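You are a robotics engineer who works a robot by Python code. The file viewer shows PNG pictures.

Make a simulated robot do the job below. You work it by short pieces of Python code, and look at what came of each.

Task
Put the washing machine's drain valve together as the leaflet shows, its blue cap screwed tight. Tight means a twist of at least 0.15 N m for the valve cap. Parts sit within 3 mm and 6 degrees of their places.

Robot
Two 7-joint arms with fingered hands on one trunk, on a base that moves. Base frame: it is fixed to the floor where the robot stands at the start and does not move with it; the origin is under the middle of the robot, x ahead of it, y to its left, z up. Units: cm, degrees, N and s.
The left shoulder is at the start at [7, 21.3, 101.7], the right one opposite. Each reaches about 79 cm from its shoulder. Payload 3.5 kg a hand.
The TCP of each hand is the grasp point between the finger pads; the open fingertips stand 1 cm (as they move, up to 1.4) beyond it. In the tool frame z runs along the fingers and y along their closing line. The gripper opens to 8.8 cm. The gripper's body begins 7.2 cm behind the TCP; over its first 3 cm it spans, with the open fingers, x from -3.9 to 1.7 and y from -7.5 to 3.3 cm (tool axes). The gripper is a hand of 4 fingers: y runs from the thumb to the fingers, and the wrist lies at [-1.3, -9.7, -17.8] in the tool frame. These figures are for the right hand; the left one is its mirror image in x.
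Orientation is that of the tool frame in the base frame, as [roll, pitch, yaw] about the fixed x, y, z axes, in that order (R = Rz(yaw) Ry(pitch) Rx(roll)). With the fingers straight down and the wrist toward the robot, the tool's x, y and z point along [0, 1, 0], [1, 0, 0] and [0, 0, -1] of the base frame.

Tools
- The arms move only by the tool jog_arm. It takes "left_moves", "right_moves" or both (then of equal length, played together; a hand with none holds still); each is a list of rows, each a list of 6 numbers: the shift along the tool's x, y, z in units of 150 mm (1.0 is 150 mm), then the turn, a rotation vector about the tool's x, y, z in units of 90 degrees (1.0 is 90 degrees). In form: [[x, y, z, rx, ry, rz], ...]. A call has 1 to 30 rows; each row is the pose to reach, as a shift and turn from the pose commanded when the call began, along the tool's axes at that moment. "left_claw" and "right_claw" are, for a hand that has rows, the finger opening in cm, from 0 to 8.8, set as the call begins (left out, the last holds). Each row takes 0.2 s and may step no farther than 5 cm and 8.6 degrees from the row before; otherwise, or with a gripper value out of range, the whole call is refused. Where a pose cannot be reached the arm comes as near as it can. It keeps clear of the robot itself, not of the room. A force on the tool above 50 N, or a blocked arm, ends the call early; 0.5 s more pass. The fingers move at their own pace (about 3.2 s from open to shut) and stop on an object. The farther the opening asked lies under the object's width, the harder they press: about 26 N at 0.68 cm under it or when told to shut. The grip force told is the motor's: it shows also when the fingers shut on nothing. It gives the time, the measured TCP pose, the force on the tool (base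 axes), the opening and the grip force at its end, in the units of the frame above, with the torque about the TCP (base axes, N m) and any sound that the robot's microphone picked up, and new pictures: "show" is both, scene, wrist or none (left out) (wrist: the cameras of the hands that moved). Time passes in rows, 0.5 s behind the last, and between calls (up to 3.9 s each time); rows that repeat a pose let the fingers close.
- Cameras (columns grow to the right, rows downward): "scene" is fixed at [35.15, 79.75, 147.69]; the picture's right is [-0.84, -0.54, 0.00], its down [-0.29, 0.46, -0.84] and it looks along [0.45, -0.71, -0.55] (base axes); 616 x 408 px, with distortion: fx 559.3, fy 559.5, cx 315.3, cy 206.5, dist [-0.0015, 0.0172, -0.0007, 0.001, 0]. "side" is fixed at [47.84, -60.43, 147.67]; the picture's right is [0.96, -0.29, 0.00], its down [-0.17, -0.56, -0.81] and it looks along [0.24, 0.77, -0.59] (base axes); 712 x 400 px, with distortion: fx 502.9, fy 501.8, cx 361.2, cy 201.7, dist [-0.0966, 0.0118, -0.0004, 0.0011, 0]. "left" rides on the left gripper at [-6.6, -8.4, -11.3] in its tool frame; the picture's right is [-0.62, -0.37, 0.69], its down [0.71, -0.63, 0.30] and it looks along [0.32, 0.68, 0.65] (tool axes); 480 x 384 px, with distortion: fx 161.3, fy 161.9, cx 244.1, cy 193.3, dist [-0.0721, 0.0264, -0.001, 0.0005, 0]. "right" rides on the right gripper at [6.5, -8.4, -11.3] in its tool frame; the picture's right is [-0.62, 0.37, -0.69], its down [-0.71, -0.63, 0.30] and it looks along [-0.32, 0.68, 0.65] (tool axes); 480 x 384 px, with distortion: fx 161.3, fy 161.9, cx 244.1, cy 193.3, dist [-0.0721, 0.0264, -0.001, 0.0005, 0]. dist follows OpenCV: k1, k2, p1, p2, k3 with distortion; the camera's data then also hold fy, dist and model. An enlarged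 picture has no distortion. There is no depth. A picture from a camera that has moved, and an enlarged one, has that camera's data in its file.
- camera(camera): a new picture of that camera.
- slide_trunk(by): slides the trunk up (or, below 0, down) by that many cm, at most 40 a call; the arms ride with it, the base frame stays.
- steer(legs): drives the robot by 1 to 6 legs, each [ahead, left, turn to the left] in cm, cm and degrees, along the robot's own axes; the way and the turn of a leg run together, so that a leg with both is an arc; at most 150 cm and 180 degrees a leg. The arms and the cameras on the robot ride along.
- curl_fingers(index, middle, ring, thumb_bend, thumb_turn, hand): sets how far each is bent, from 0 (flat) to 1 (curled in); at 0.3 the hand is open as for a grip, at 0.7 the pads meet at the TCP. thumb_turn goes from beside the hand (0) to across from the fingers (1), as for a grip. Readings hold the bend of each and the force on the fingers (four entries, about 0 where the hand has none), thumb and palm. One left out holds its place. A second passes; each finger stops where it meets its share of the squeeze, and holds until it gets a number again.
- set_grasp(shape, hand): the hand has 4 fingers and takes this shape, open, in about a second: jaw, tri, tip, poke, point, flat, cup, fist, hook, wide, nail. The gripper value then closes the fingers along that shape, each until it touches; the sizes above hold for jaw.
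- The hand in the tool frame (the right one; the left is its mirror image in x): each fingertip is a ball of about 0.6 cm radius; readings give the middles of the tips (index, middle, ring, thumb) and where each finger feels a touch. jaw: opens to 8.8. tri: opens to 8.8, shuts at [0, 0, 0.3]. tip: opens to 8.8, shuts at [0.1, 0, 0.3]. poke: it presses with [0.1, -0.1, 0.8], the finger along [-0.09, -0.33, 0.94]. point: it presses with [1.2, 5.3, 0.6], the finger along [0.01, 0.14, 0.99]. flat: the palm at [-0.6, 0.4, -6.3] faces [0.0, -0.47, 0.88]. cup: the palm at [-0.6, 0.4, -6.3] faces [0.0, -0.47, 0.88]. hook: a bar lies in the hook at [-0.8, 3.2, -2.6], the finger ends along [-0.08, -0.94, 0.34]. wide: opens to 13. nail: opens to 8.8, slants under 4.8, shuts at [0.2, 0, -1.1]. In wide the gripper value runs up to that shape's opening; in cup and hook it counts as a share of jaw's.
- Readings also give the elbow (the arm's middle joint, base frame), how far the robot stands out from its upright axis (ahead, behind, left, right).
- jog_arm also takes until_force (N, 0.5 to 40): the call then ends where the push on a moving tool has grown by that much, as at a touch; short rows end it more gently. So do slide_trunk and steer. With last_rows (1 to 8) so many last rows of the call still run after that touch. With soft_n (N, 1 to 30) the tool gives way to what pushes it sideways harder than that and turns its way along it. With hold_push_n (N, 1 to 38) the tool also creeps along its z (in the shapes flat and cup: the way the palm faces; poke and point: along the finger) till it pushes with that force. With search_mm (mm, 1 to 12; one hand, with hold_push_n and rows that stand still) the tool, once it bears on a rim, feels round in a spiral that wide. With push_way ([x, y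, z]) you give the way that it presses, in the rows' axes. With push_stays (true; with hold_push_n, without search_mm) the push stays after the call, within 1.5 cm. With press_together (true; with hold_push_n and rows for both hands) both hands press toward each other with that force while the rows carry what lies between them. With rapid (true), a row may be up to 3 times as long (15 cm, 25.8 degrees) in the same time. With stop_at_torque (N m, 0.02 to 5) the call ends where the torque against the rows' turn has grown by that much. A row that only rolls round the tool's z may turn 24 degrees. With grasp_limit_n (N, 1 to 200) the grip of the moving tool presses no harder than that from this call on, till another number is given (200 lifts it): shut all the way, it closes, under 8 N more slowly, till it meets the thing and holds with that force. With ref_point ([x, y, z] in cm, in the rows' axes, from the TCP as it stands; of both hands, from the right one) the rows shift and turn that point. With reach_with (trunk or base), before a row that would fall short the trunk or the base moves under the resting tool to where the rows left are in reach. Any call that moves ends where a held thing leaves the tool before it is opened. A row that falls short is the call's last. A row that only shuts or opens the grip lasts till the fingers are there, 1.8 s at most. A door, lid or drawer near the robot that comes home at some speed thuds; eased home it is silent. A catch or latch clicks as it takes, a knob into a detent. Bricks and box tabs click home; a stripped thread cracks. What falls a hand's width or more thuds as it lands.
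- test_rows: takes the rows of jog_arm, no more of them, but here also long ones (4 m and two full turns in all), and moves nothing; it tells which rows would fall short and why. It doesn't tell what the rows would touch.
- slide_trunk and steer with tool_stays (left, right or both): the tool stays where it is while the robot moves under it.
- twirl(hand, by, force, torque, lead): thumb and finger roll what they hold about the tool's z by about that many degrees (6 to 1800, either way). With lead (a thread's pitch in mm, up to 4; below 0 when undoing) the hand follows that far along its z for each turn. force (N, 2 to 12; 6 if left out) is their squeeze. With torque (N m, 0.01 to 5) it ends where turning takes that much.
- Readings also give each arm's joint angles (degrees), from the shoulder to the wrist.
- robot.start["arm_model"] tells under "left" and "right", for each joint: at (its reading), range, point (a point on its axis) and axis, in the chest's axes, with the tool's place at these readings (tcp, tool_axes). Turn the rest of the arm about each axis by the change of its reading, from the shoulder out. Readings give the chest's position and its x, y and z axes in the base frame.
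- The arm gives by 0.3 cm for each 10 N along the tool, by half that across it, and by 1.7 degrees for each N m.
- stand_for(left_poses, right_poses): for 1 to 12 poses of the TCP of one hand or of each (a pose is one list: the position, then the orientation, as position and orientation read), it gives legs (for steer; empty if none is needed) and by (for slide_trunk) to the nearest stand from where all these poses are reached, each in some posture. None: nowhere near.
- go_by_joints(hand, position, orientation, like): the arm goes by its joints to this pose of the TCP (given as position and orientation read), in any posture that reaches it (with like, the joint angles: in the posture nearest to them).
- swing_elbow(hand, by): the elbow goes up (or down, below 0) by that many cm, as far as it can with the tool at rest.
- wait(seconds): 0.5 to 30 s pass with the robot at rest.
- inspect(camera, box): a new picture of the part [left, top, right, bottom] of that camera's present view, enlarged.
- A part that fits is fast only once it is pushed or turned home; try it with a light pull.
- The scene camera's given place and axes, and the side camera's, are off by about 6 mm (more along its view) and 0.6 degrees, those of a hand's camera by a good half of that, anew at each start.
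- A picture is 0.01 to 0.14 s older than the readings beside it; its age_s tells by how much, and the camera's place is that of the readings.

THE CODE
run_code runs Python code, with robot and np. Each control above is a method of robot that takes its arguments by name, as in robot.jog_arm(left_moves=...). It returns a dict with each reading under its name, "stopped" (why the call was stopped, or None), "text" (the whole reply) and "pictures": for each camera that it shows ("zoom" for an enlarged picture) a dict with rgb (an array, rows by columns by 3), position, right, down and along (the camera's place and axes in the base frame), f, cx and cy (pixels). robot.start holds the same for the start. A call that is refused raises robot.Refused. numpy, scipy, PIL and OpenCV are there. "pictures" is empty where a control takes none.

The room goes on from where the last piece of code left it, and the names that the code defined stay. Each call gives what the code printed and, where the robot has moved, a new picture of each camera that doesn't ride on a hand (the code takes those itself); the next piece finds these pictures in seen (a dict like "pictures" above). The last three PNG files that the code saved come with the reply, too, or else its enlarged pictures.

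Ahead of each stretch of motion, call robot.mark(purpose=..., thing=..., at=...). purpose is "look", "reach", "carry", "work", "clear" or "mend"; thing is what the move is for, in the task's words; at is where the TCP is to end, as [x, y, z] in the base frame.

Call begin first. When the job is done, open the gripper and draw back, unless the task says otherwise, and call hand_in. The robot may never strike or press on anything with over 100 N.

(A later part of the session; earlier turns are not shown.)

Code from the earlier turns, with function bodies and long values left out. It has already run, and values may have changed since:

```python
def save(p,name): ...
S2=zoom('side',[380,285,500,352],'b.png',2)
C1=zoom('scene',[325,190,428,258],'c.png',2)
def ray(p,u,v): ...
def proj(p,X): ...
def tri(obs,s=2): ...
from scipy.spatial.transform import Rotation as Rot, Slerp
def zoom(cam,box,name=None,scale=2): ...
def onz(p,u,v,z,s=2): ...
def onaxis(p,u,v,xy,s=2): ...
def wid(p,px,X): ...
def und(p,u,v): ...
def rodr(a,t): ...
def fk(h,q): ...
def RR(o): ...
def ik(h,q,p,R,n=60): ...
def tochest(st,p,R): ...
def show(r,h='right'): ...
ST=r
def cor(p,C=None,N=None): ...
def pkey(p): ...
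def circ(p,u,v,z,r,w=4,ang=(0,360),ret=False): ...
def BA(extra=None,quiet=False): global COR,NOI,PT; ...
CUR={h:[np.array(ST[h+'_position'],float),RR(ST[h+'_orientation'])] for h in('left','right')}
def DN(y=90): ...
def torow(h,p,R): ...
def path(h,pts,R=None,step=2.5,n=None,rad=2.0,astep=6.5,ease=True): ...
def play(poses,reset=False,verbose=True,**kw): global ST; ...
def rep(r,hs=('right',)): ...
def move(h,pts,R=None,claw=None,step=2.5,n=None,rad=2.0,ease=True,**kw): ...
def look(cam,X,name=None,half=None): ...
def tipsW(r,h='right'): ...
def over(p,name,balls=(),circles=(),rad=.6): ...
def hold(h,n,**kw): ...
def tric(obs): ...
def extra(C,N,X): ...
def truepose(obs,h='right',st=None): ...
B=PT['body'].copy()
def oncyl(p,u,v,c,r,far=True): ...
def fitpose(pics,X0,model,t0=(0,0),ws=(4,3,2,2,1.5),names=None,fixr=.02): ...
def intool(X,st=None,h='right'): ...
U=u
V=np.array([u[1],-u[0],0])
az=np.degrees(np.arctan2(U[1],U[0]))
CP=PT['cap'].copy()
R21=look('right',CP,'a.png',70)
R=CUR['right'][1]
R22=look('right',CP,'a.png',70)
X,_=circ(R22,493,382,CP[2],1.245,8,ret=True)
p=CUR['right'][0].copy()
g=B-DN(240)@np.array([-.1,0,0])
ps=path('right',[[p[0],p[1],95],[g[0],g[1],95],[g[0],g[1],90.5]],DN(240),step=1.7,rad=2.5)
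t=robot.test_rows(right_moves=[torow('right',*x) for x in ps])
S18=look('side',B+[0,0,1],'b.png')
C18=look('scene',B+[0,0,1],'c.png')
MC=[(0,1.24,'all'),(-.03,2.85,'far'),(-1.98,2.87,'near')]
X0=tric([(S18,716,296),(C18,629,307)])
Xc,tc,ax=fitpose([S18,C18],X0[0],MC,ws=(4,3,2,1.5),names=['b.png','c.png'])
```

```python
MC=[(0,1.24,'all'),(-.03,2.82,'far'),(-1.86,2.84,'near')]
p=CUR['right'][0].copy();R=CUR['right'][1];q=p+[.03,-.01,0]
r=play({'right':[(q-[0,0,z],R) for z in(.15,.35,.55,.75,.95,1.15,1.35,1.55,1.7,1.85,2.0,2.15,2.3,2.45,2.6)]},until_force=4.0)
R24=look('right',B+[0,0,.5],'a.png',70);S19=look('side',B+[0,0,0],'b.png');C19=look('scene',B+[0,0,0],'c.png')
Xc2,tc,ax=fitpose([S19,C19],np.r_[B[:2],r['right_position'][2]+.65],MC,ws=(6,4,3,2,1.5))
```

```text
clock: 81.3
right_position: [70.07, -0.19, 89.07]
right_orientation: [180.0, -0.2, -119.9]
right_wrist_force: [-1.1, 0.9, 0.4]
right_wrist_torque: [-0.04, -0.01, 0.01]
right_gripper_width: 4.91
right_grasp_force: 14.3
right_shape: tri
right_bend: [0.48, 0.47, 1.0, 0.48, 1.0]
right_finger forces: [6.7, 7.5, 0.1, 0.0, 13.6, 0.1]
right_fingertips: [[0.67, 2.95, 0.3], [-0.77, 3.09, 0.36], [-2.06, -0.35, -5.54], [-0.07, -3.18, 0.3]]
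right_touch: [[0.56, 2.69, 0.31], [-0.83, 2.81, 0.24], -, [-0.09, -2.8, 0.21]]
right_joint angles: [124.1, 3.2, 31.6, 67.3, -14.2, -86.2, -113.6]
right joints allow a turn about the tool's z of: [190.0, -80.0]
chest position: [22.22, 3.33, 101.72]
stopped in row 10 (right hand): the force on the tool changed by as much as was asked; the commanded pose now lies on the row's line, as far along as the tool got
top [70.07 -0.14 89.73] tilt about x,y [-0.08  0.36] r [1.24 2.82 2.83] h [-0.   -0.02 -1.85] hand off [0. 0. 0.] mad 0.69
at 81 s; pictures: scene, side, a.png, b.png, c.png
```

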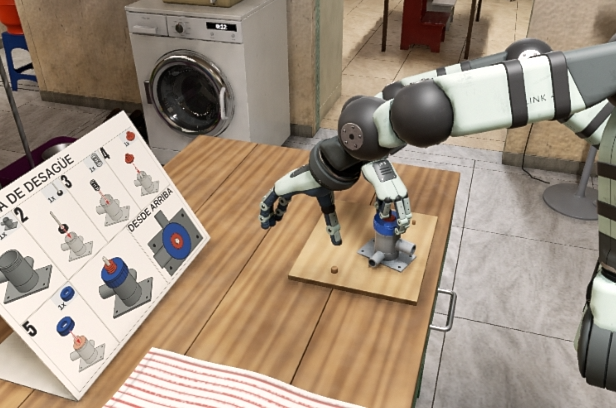

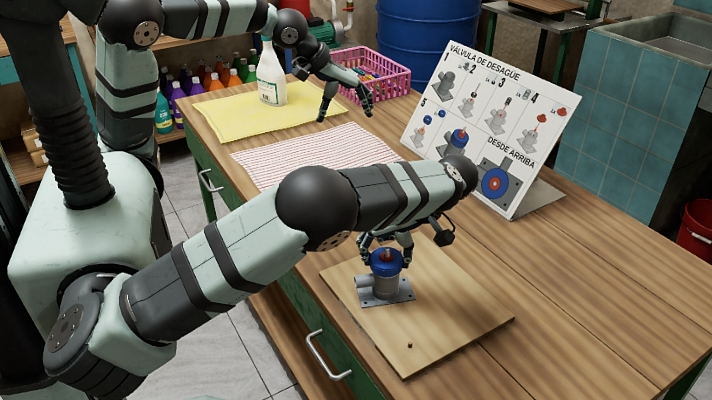

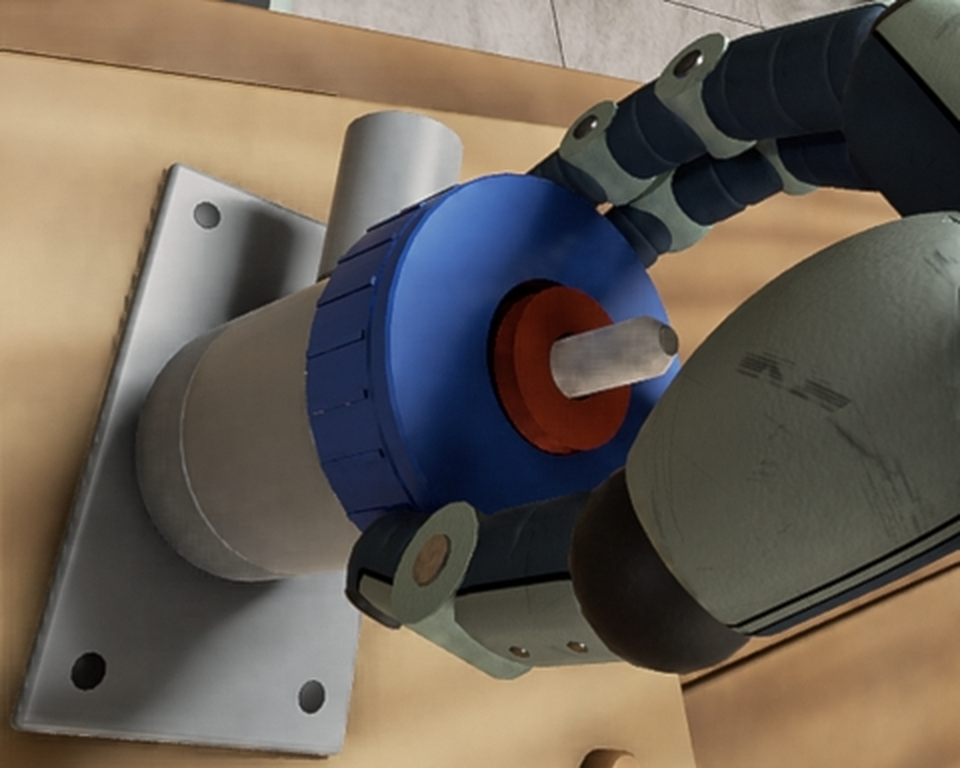

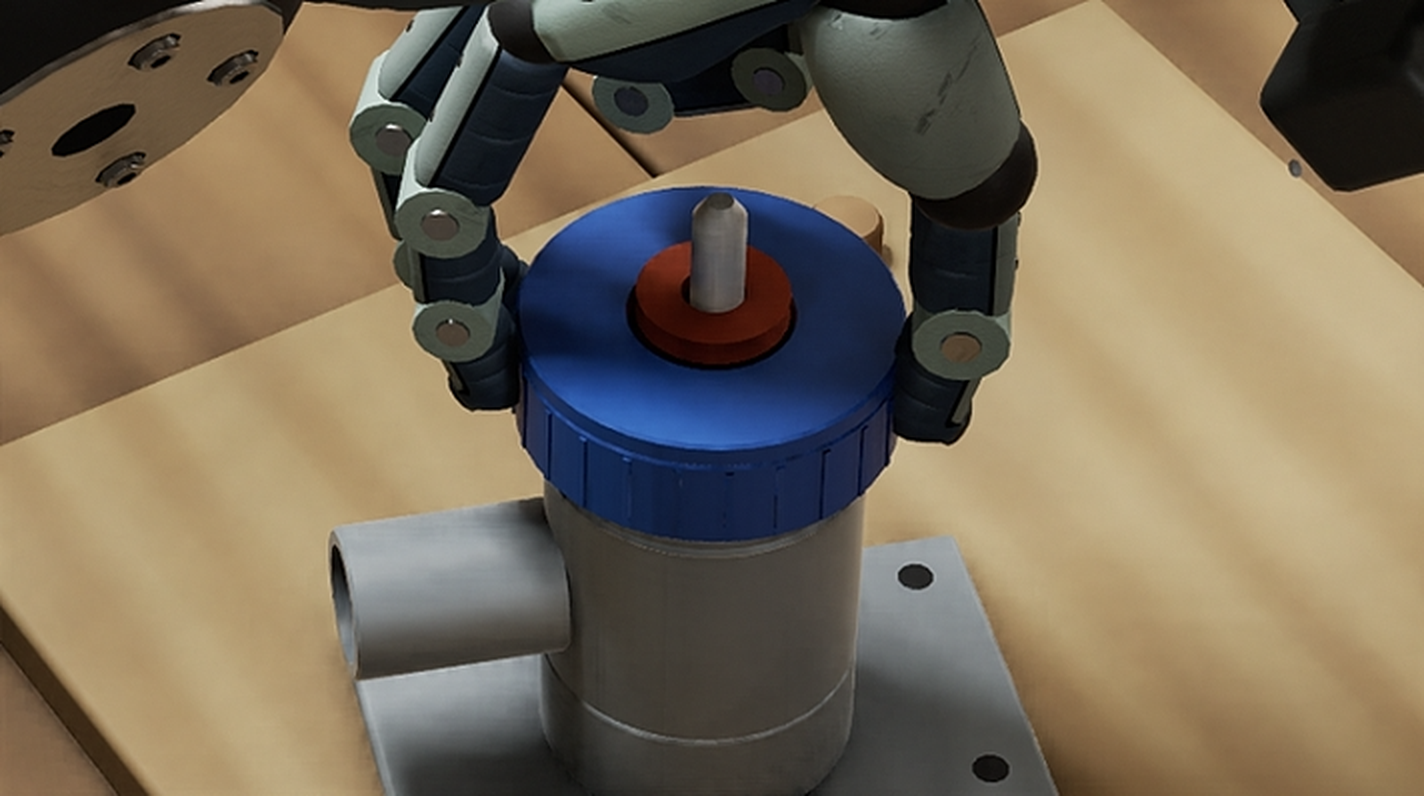

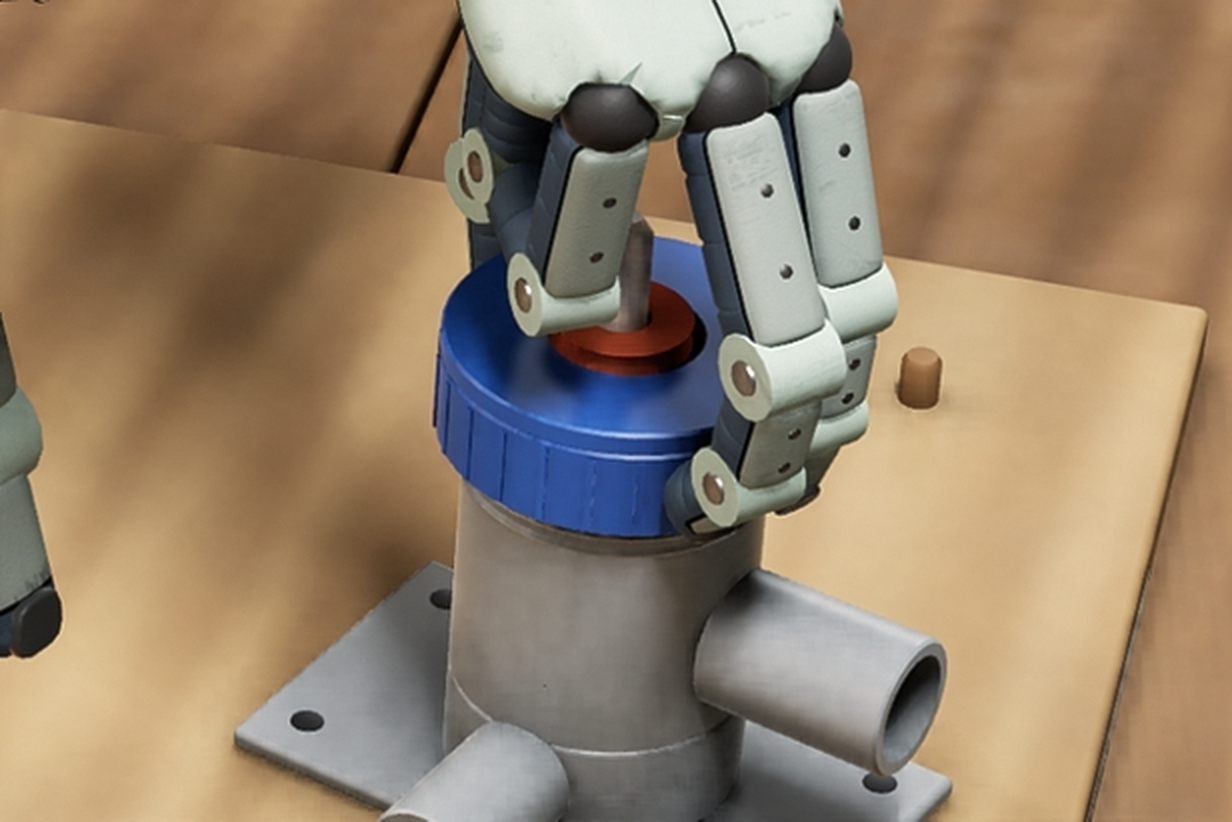

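```python
B2=np.array([70.06,-.14,B[2]])
RL=Rot.from_rotvec(-np.radians(50)*V).as_matrix()@DN(az)
GP=np.r_[(B2+U*4.2)[:2],82.52];PL=GP-.33*RL[:,2]+.08*RL[:,1];print(PL)
CUR['left']=[np.array(ST['left_position'],float),RR(ST['left_orientation'])]
robot.mark(purpose='reach',thing='valve body (side pipe)',at=[round(float(v),1) for v in PL])
r=robot.set_grasp(shape='tri',hand='left')
ps=path('left',[PL-9*RL[:,2],PL-2.6*RL[:,2]],RL,step=2.6,rad=4)
t=robot.test_rows(left_moves=[torow('left',*x) for x in ps+[(PL,RL)]]);print(t['text'])
if 'every row is in reach' in t['text']:
    r=play({'left':ps},left_claw=3.2)
L2=look('left',GP,None,60);C20=look('scene',GP,None);S20=look('side',GP+[0,2,2],None)
for p_,n in((L2,'a.png'),(S20,'b.png'),(C20,'c.png')): over(p_,n,list(tipsW(ST,'left')[[0,1,3]]),[(PT[k]+B2-B,.27) for k in('hA','hD')]+[(Xc2,2.82),(GP,.05)])
```

```text
[70.54732664  4.28677005 82.73211991]
every row is in reach
left fingertips at the last pose, as now bent (base frame): [[75.3, 3.2, 83.1], [75.4, 4.0, 82.0], [70.3, 9.0, 83.9], [65.5, 4.7, 82.6]]
err [-0.07  0.06 -0.02]
clock: 85.6
left_position: [70.66, 6.33, 84.38]
left_orientation: [-179.7, 50.1, 84.9]
left_wrist_force: [-0.7, -0.6, 1.0]
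left_wrist_torque: [0.01, 0.02, -0.01]
left_gripper_width: 3.08
left_grasp_force: 0.1
left_shape: tri
left_bend: [0.56, 0.56, 0.95, 0.56, 1.0]
left_finger forces: [0.0, 0.0, 0.0, 0.0, 0.1, 0.1]
left_fingertips: [[-0.78, 2.19, 0.29], [0.72, 2.17, 0.3], [2.14, -0.6, -4.63], [0.02, -2.36, 0.36]]
left_joint angles: [134.2, -2.3, -7.6, 119.4, -54.4, 22.0, 7.7]
left joints allow a turn about the tool's z of: [130.0, -240.0]
chest position: [22.27, 3.34, 101.69]
left [312. 177.]
left [245. 254.]
left [430. 501.]
side [867. 382.]
side [849. 397.]
side [580. 432.]
scene [452. 294.]
scene [415. 384.]
scene [684. 455.]
at 86 s; pictures: scene, side, a.png, b.png, c.png
```

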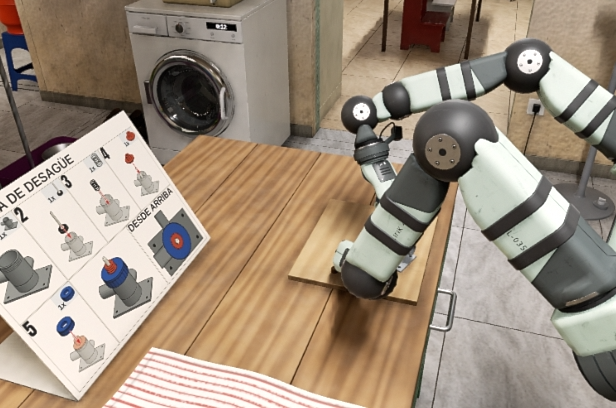

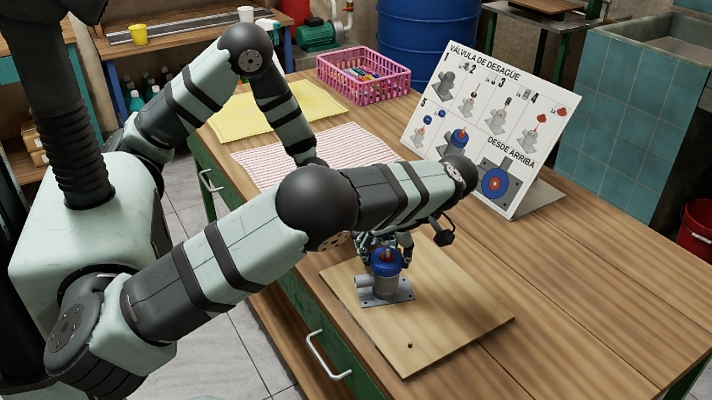

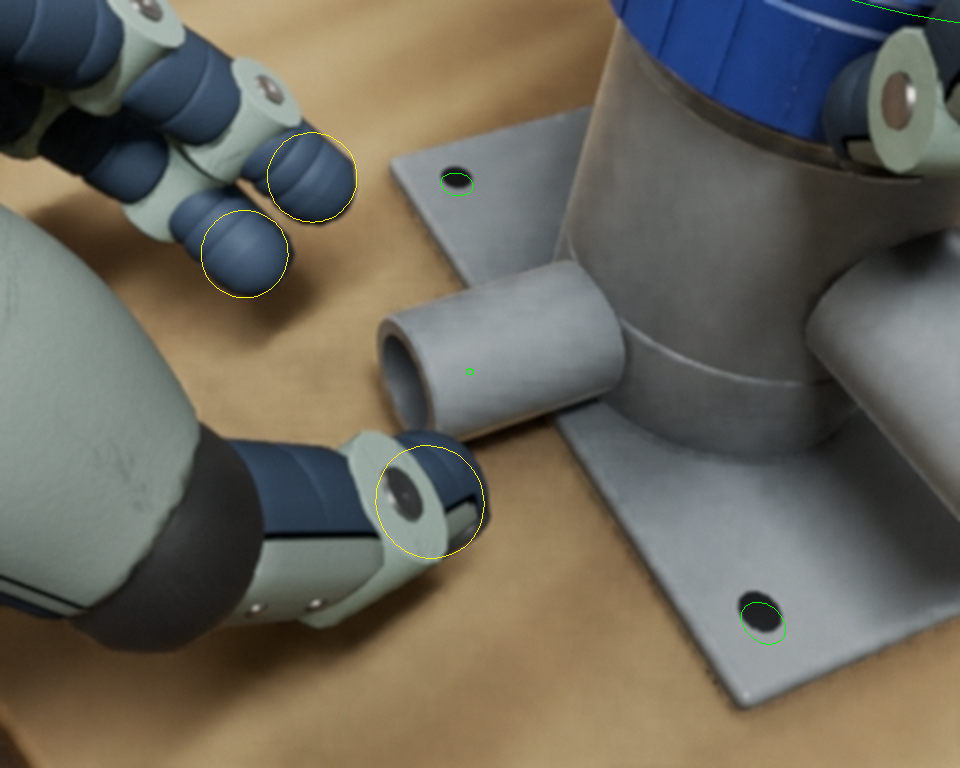

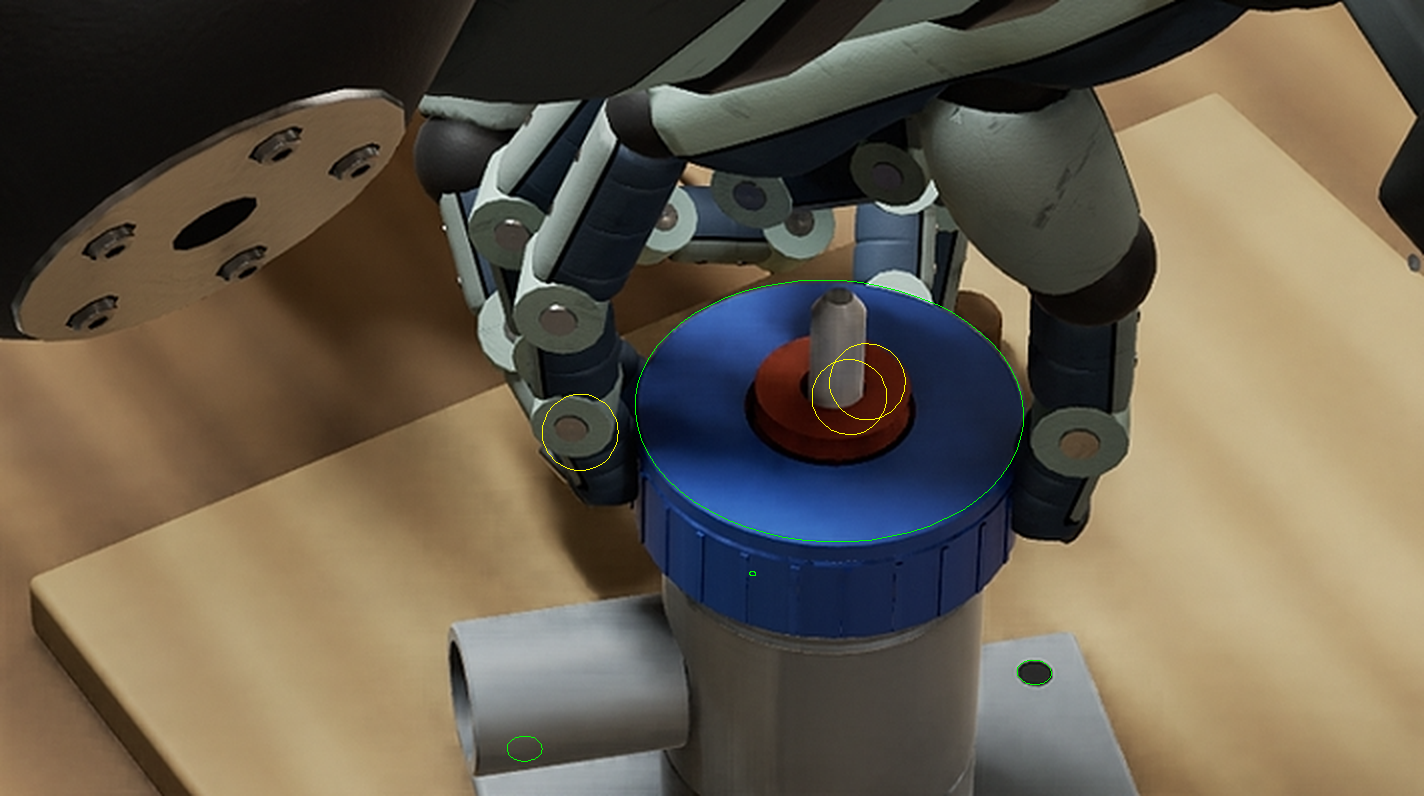

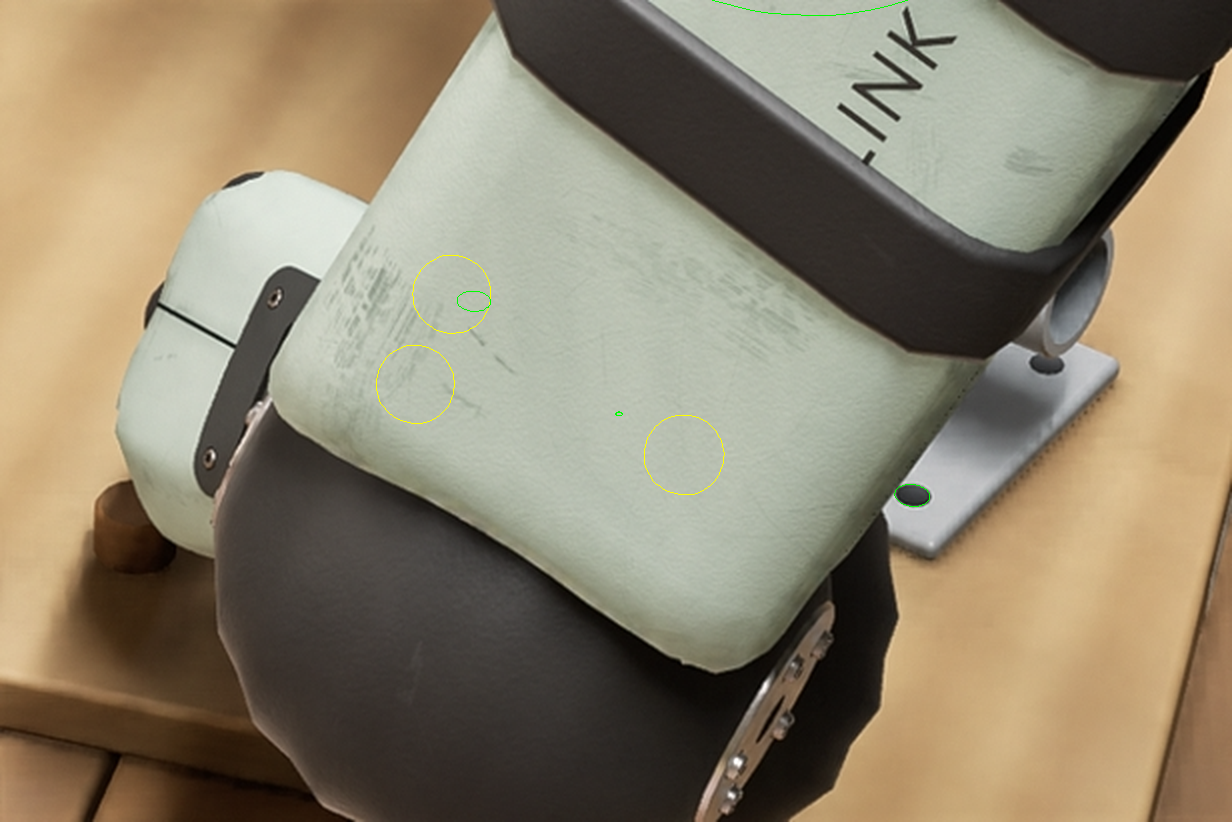

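```python
g=PL+[.06,-.1,.08]
r=move('left',[g],RL,claw=2.6,n=5,until_force=5,verbose=False);print(r['stopped'],r['left_position'],r['left_finger forces'])
if not r['stopped']:
    robot.mark(purpose='work',thing='valve body (hold it by its side pipe)',at=[round(float(v),1) for v in g])
    r=hold('left',6,left_claw=0,grasp_limit_n=12,verbose=False);rep(r,('left','right'))
L3=look('left',GP,'a.png',75);R25=look('right',B+[0,0,-1],'b.png',70);S21=look('side',B-[0,0,2],'c.png')
```

```text
err [ 0.04 -0.01  0.02]
None [70.65, 4.18, 82.83] [0.0, 0.1, 0.0, 0.0, 0.0, 0.1]
err [0.05 0.01 0.03]
clock: 89.9
left_position: [70.67, 4.19, 82.85]
left_orientation: [180.0, 49.6, 84.7]
left_wrist_force: [-0.4, 0.8, -0.6]
left_mean force: [0.3, 0.19, -0.04]
left_wrist_torque: [0.01, 0.08, 0.01]
left_gripper_width: 1.3
left_grasp_force: 11.9
left_shape: tri
left_bend: [0.65, 0.66, 1.0, 0.62, 1.0]
left_finger forces: [5.5, 5.4, 0.0, 0.1, 10.6, 0.0]
left_fingertips: [[-0.76, 1.16, 0.33], [0.72, 1.16, 0.29], [2.07, -0.53, -5.39], [-0.13, -1.34, 0.17]]
left_touch: [[-0.7, 0.76, 0.34], [0.53, 0.73, 0.22], -, [-0.02, -0.93, 0.38]]
left_joint angles: [131.7, -5.0, -4.5, 118.3, -52.0, 26.1, 9.4]
right_position: [70.09, -0.18, 89.06]
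right_orientation: [180.0, -0.2, -119.9]
right_wrist_force: [-1.1, -1.1, 1.7]
right_mean force: [-0.39, -0.2, 1.46]
right_wrist_torque: [-0.01, -0.03, 0.01]
right_gripper_width: 4.88
right_grasp_force: 14.3
right_shape: tri
right_bend: [0.48, 0.47, 1.0, 0.48, 1.0]
right_finger forces: [6.8, 7.1, 0.0, 0.0, 13.8, 0.0]
right_fingertips: [[0.67, 2.95, 0.3], [-0.77, 3.09, 0.36], [-2.06, -0.35, -5.54], [0.0, -3.22, 0.31]]
right_touch: [[0.6, 2.68, 0.27], [-0.68, 2.7, 0.31], -, [0.02, -2.8, 0.22]]
right_joint angles: [124.2, 3.2, 31.7, 67.5, -14.2, -86.1, -113.5]
left joints allow a turn about the tool's z of: [130.0, -40.0]
chest position: [22.28, 3.32, 101.69]
at 90 s; pictures: scene, side, a.png, b.png, c.png
```

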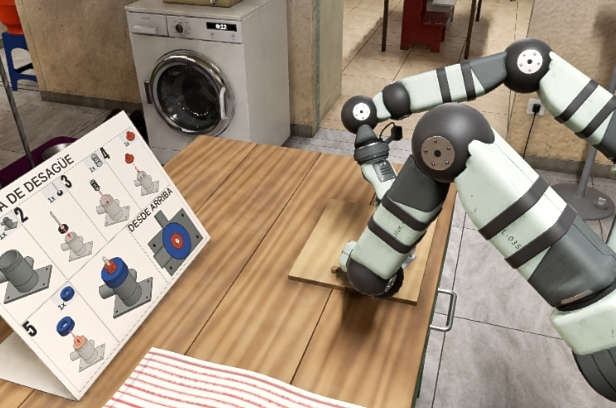

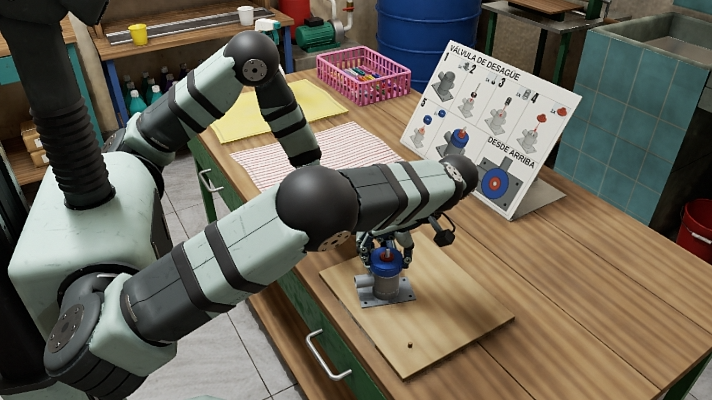

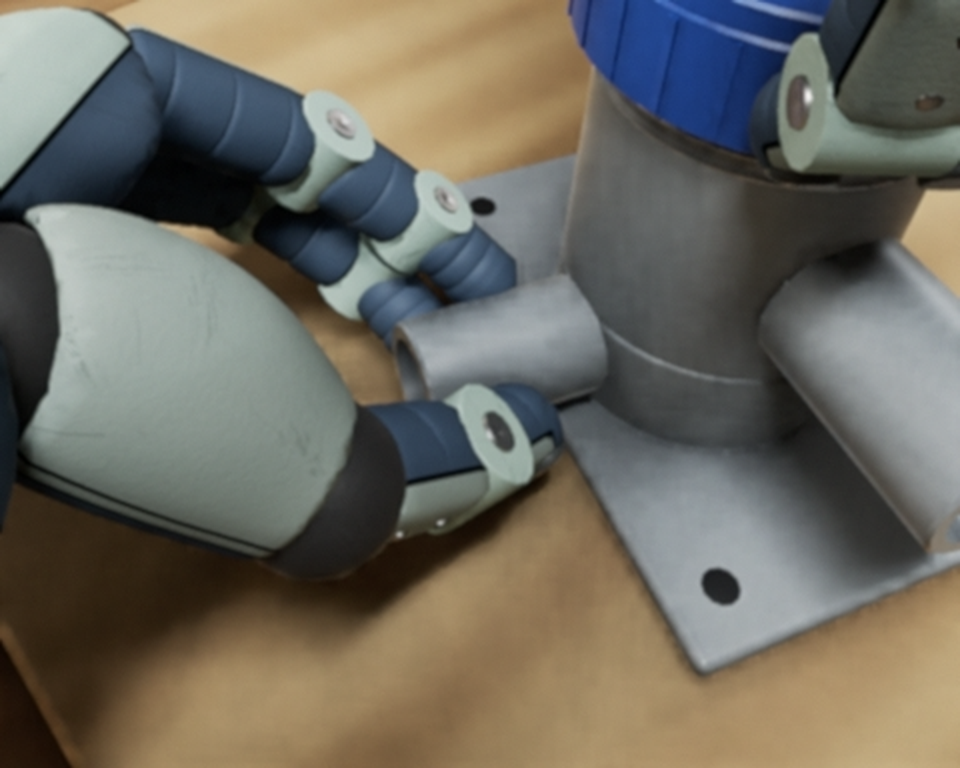

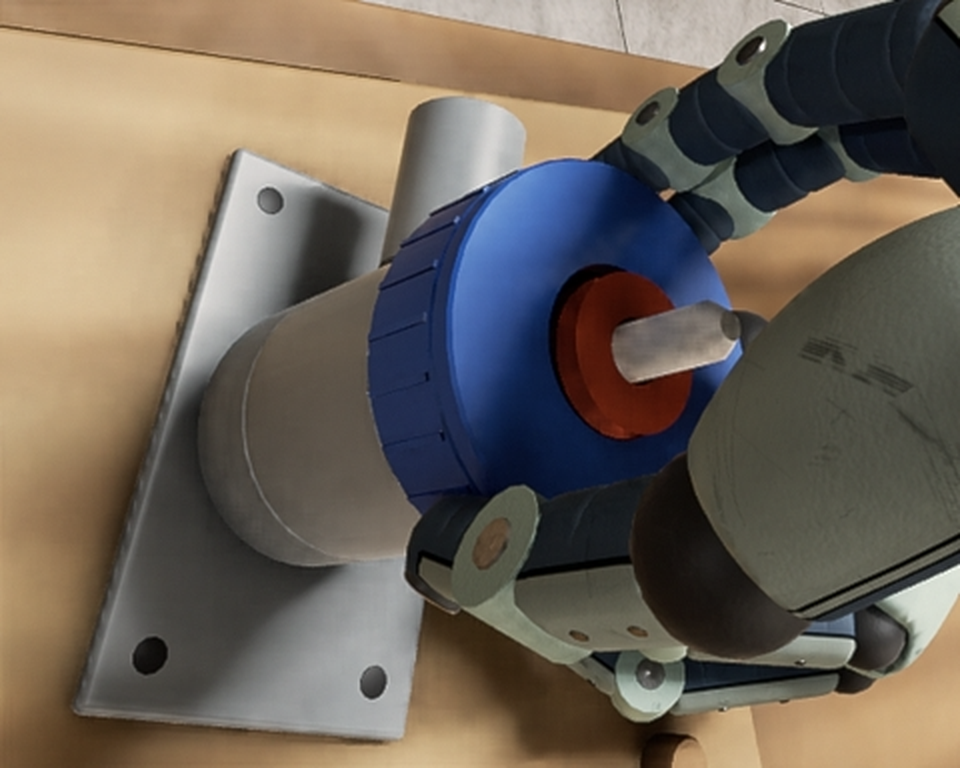

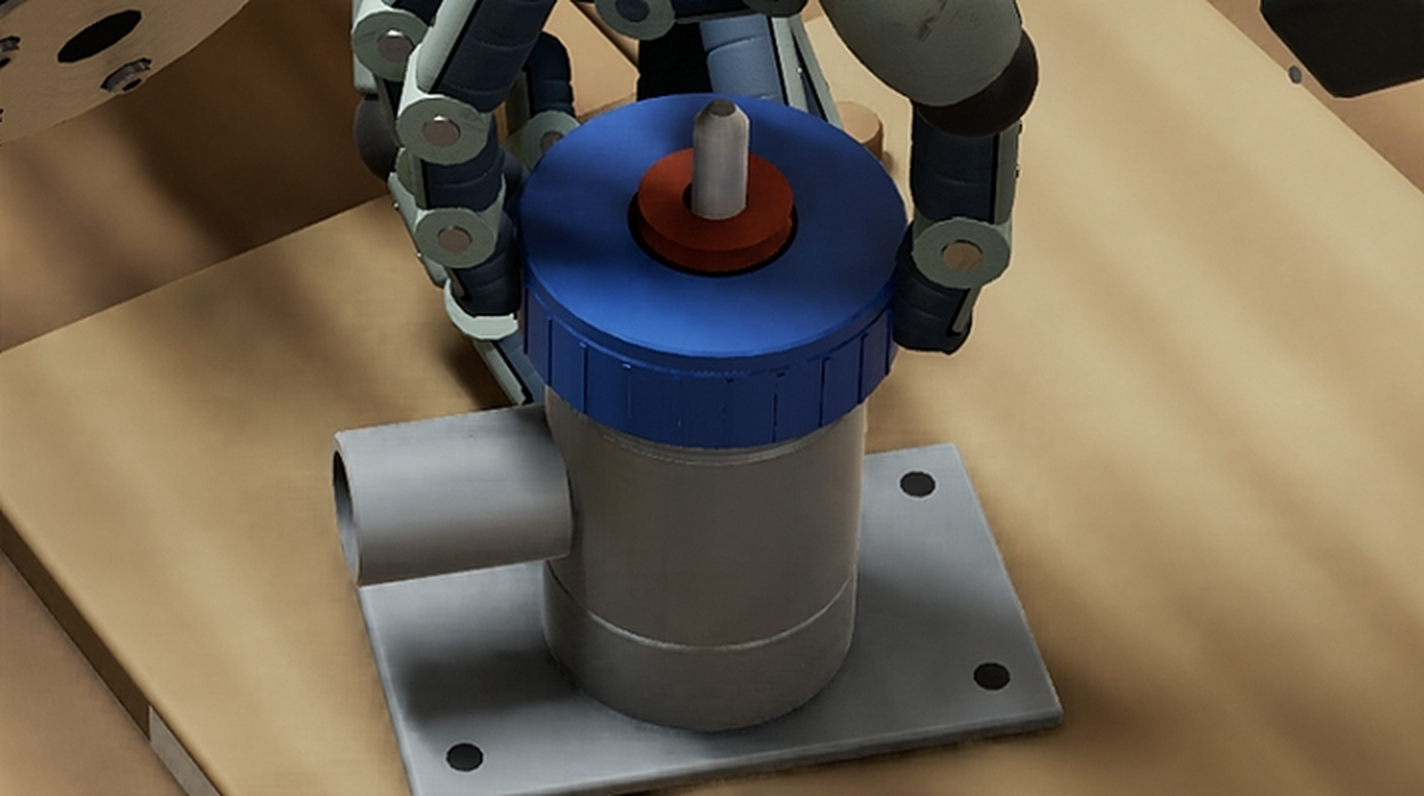

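```python
def turnposes(deg,n,dz=0,off=(-.04,-.04)):
    p0,R0_=CUR['right'];c=p0+R0_@np.r_[off,0];out=[]
    for i in range(1,n+1):
        Rz=RR([0,0,-deg*i/n]);out.append((c+Rz@(p0-c)+[0,0,dz*i/n],Rz@R0_))
    return out
robot.mark(purpose='work',thing='blue valve cap',at=[70.1,-0.15,88.8])
ps=turnposes(130,14)
t=robot.test_rows(right_moves=[torow('right',*x) for x in ps]);print(t['text'])
ps=turnposes(130,16)
if 'every row is in reach' in t['text']:
    r=play({'right':ps},hold_push_n=4,stop_at_torque=.25,verbose=False);rep(r,('left','right'))
L4=look('left',B,'a.png',110);R26=look('right',B+[0,0,-1],'b.png',70);S22=look('side',B-[0,0,2],'c.png')
```

```text
every row is in reach
right fingertips at the last pose, as now bent (base frame): [[72.7, 1.4, 88.7], [73.3, 0.1, 88.7], [70.5, -2.4, 94.5], [67.1, -1.3, 88.7]]
clock: 93.6
left_position: [70.66, 4.1, 82.74]
left_orientation: [179.8, 49.7, 84.6]
left_wrist_force: [0.0, -0.6, 0.5]
left_wrist_torque: [-0.02, -0.02, 0.02]
left_gripper_width: 1.34
left_grasp_force: 8.3
left_shape: tri
left_bend: [0.65, 0.66, 1.0, 0.61, 1.0]
left_finger forces: [5.0, 3.1, 0.1, 0.0, 7.2, 0.1]
left_fingertips: [[-0.76, 1.16, 0.33], [0.79, 1.19, 0.27], [2.07, -0.28, -5.48], [-0.13, -1.34, 0.17]]
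left_touch: [[-0.71, 0.76, 0.43], [0.79, 0.7, 0.18], -, [-0.06, -0.97, 0.35]]
left_joint angles: [131.6, -5.1, -4.4, 118.1, -51.9, 26.0, 9.5]
right_position: [70.18, -0.04, 89.03]
right_orientation: [179.7, -0.4, 109.9]
right_wrist_force: [-0.4, 1.3, 3.0]
right_wrist_torque: [0.01, 0.07, 0.04]
right_gripper_width: 4.87
right_grasp_force: 14.2
right_shape: tri
right_bend: [0.48, 0.47, 1.0, 0.49, 0.99]
right_finger forces: [7.2, 7.1, 0.0, 0.0, 13.8, 0.0]
right_fingertips: [[0.67, 2.95, 0.3], [-0.77, 3.09, 0.36], [-2.06, -0.35, -5.54], [0.03, -3.19, 0.28]]
right_touch: [[0.65, 2.71, 0.22], [-0.67, 2.7, 0.39], -, [-0.01, -2.75, 0.2]]
right_joint angles: [147.2, 10.6, 42.0, 117.7, 30.1, 0.6, -7.8]
right joints allow a turn about the tool's z of: [60.0, -210.0]
chest position: [22.21, 3.32, 101.69]
at 94 s; pictures: scene, side, a.png, b.png, c.png
```

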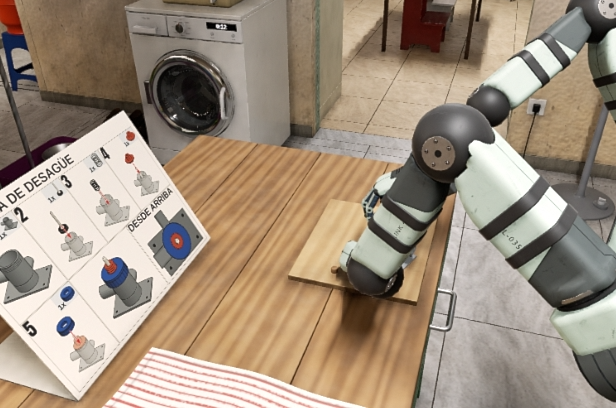

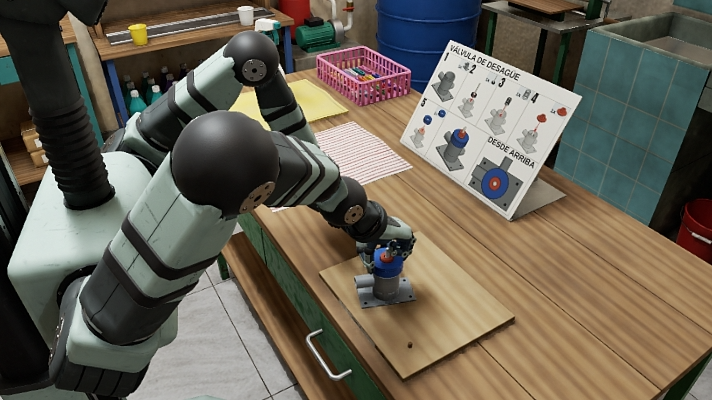

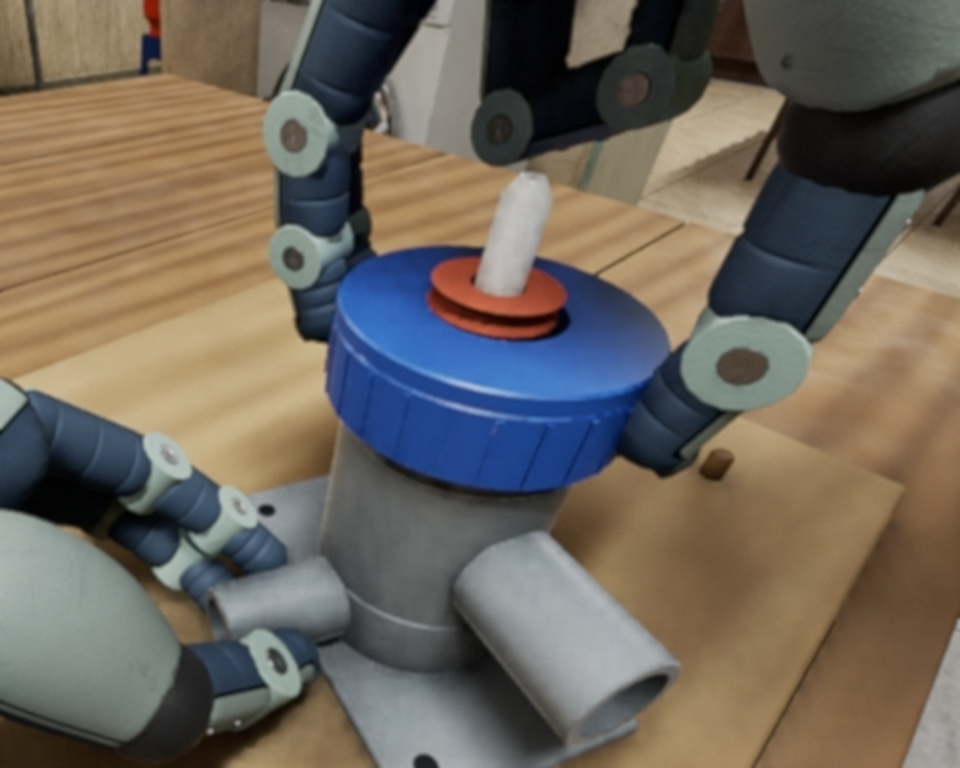

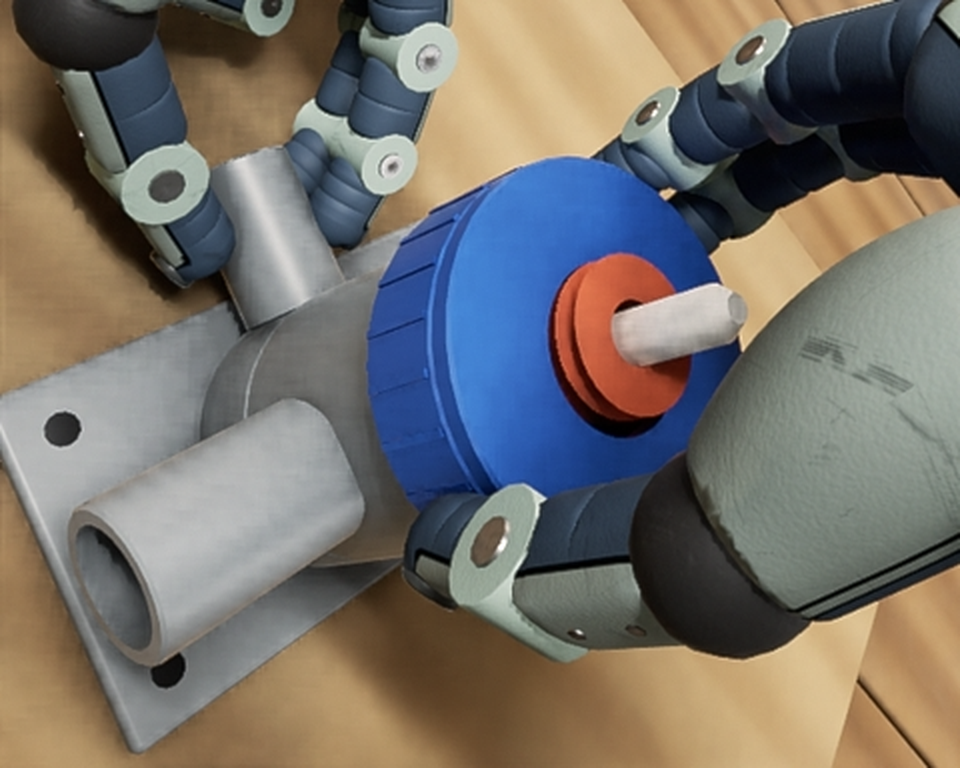

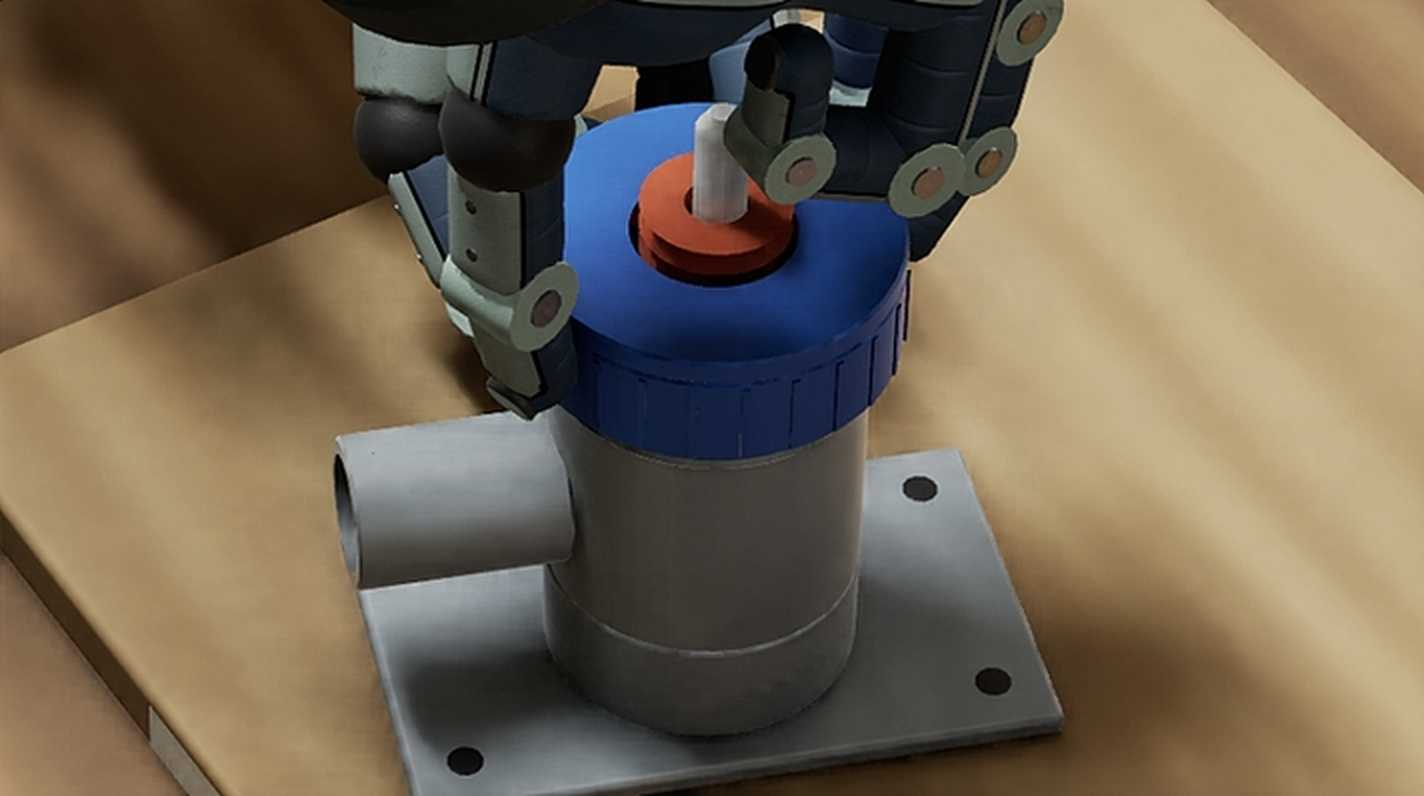

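```python
def rolls(angs,**kw):
    global ST
    r=robot.jog_arm(right_moves=[[0,0,0,0,0,float(a)/90] for a in angs],**kw);ST=r
    CUR['right']=[np.array(r['right_position'],float),RR(r['right_orientation'])]
    print('t',r['clock'],'stop',r['stopped'],'\n  R',r['right_position'],r['right_orientation'],'F',r['right_wrist_force'],'T',r['right_wrist_torque'],'w',r['right_gripper_width'],r['right_finger forces'],
          '\n  L F',r['left_wrist_force'],'w',r['left_gripper_width'],r['left_finger forces'],[l for l in r['text'].split('\n') if 'heard' in l])
    return r
def capfit(z0,names=None):
    s=look('side',B-[0,0,2]);l=look('left',B,None,110)
    f=cor(s);h=[]
    for k in('hB','hC','hD'):
        u,v=proj(f,PT[k])*2+.5
        import io,contextlib
        with contextlib.redirect_stdout(io.StringIO()): X,_=circ(s,u,v,PT[k][2],.27,6,ret=True)
        h.append(X-PT[k])
    d=(h[0]+h[2])/2;rot=np.degrees((h[1]-h[0])@U/8.2)
    X,t,ax=fitpose([s],np.r_[(B+d)[:2],z0],MC,ws=(5,3,2,1.5),fixr=.002,names=names)
    u,v=proj(f,X)*2+.5;z=onaxis(s,u,v,B+d);print('body shift',d.round(2),'turn',round(rot,1),'cap top',z.round(2));return z
z=capfit(89.6)
back=[0,0,0]+list(-np.cumsum([5,10]+[14]*10+[10,5]))
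print(back[-1],robot.test_rows(right_moves=[[0,0,0,0,0,float(a)/90] for a in back])['text'])
r=rolls(back,right_claw=6.7)
z=capfit(89.6,['c.png'])
R27=look('right',B+[0,0,1],'b.png',80);L5=look('left',B,'a.png',110)
```

```text
top [70.01 -0.43 89.8 ] tilt about x,y [0.39 0.11] r [1.24 2.82 2.84] h [ 0.   -0.05 -1.86] hand off [0. 0. 0.] mad 0.6
body shift [-0.04 -0.1   0.  ] turn -0.4 cap top [70.08 -0.27 89.65]
-170 every row is in reach
right fingertips at the last pose, as now bent (base frame): [[67.3, -1.5, 88.5], [66.9, 0.0, 88.5], [70.1, 1.9, 94.3], [73.3, 0.2, 88.5]]
t 98.9 stop None 
  R [70.18, -0.17, 88.85] [179.9, 0.2, -79.8] F [0.2, -0.1, -0.1] T [-0.02, 0.0, 0.0] w 6.74 [0.1, 0.0, 0.0, 0.0, 0.0, 0.1] 
  L F [-0.6, -1.1, 0.4] w 1.49 [4.1, 2.8, 0.1, 0.1, 7.3, 0.0] []
top [70.02 -0.35 89.81] tilt about x,y [0.13 0.1 ] r [1.24 2.82 2.84] h [ 0.   -0.04 -1.85] hand off [0. 0. 0.] mad 0.62
body shift [-0.03 -0.01  0.  ] turn -0.2 cap top [70.09 -0.18 89.65]
at 99 s; pictures: scene, side, c.png, b.png, a.png
```

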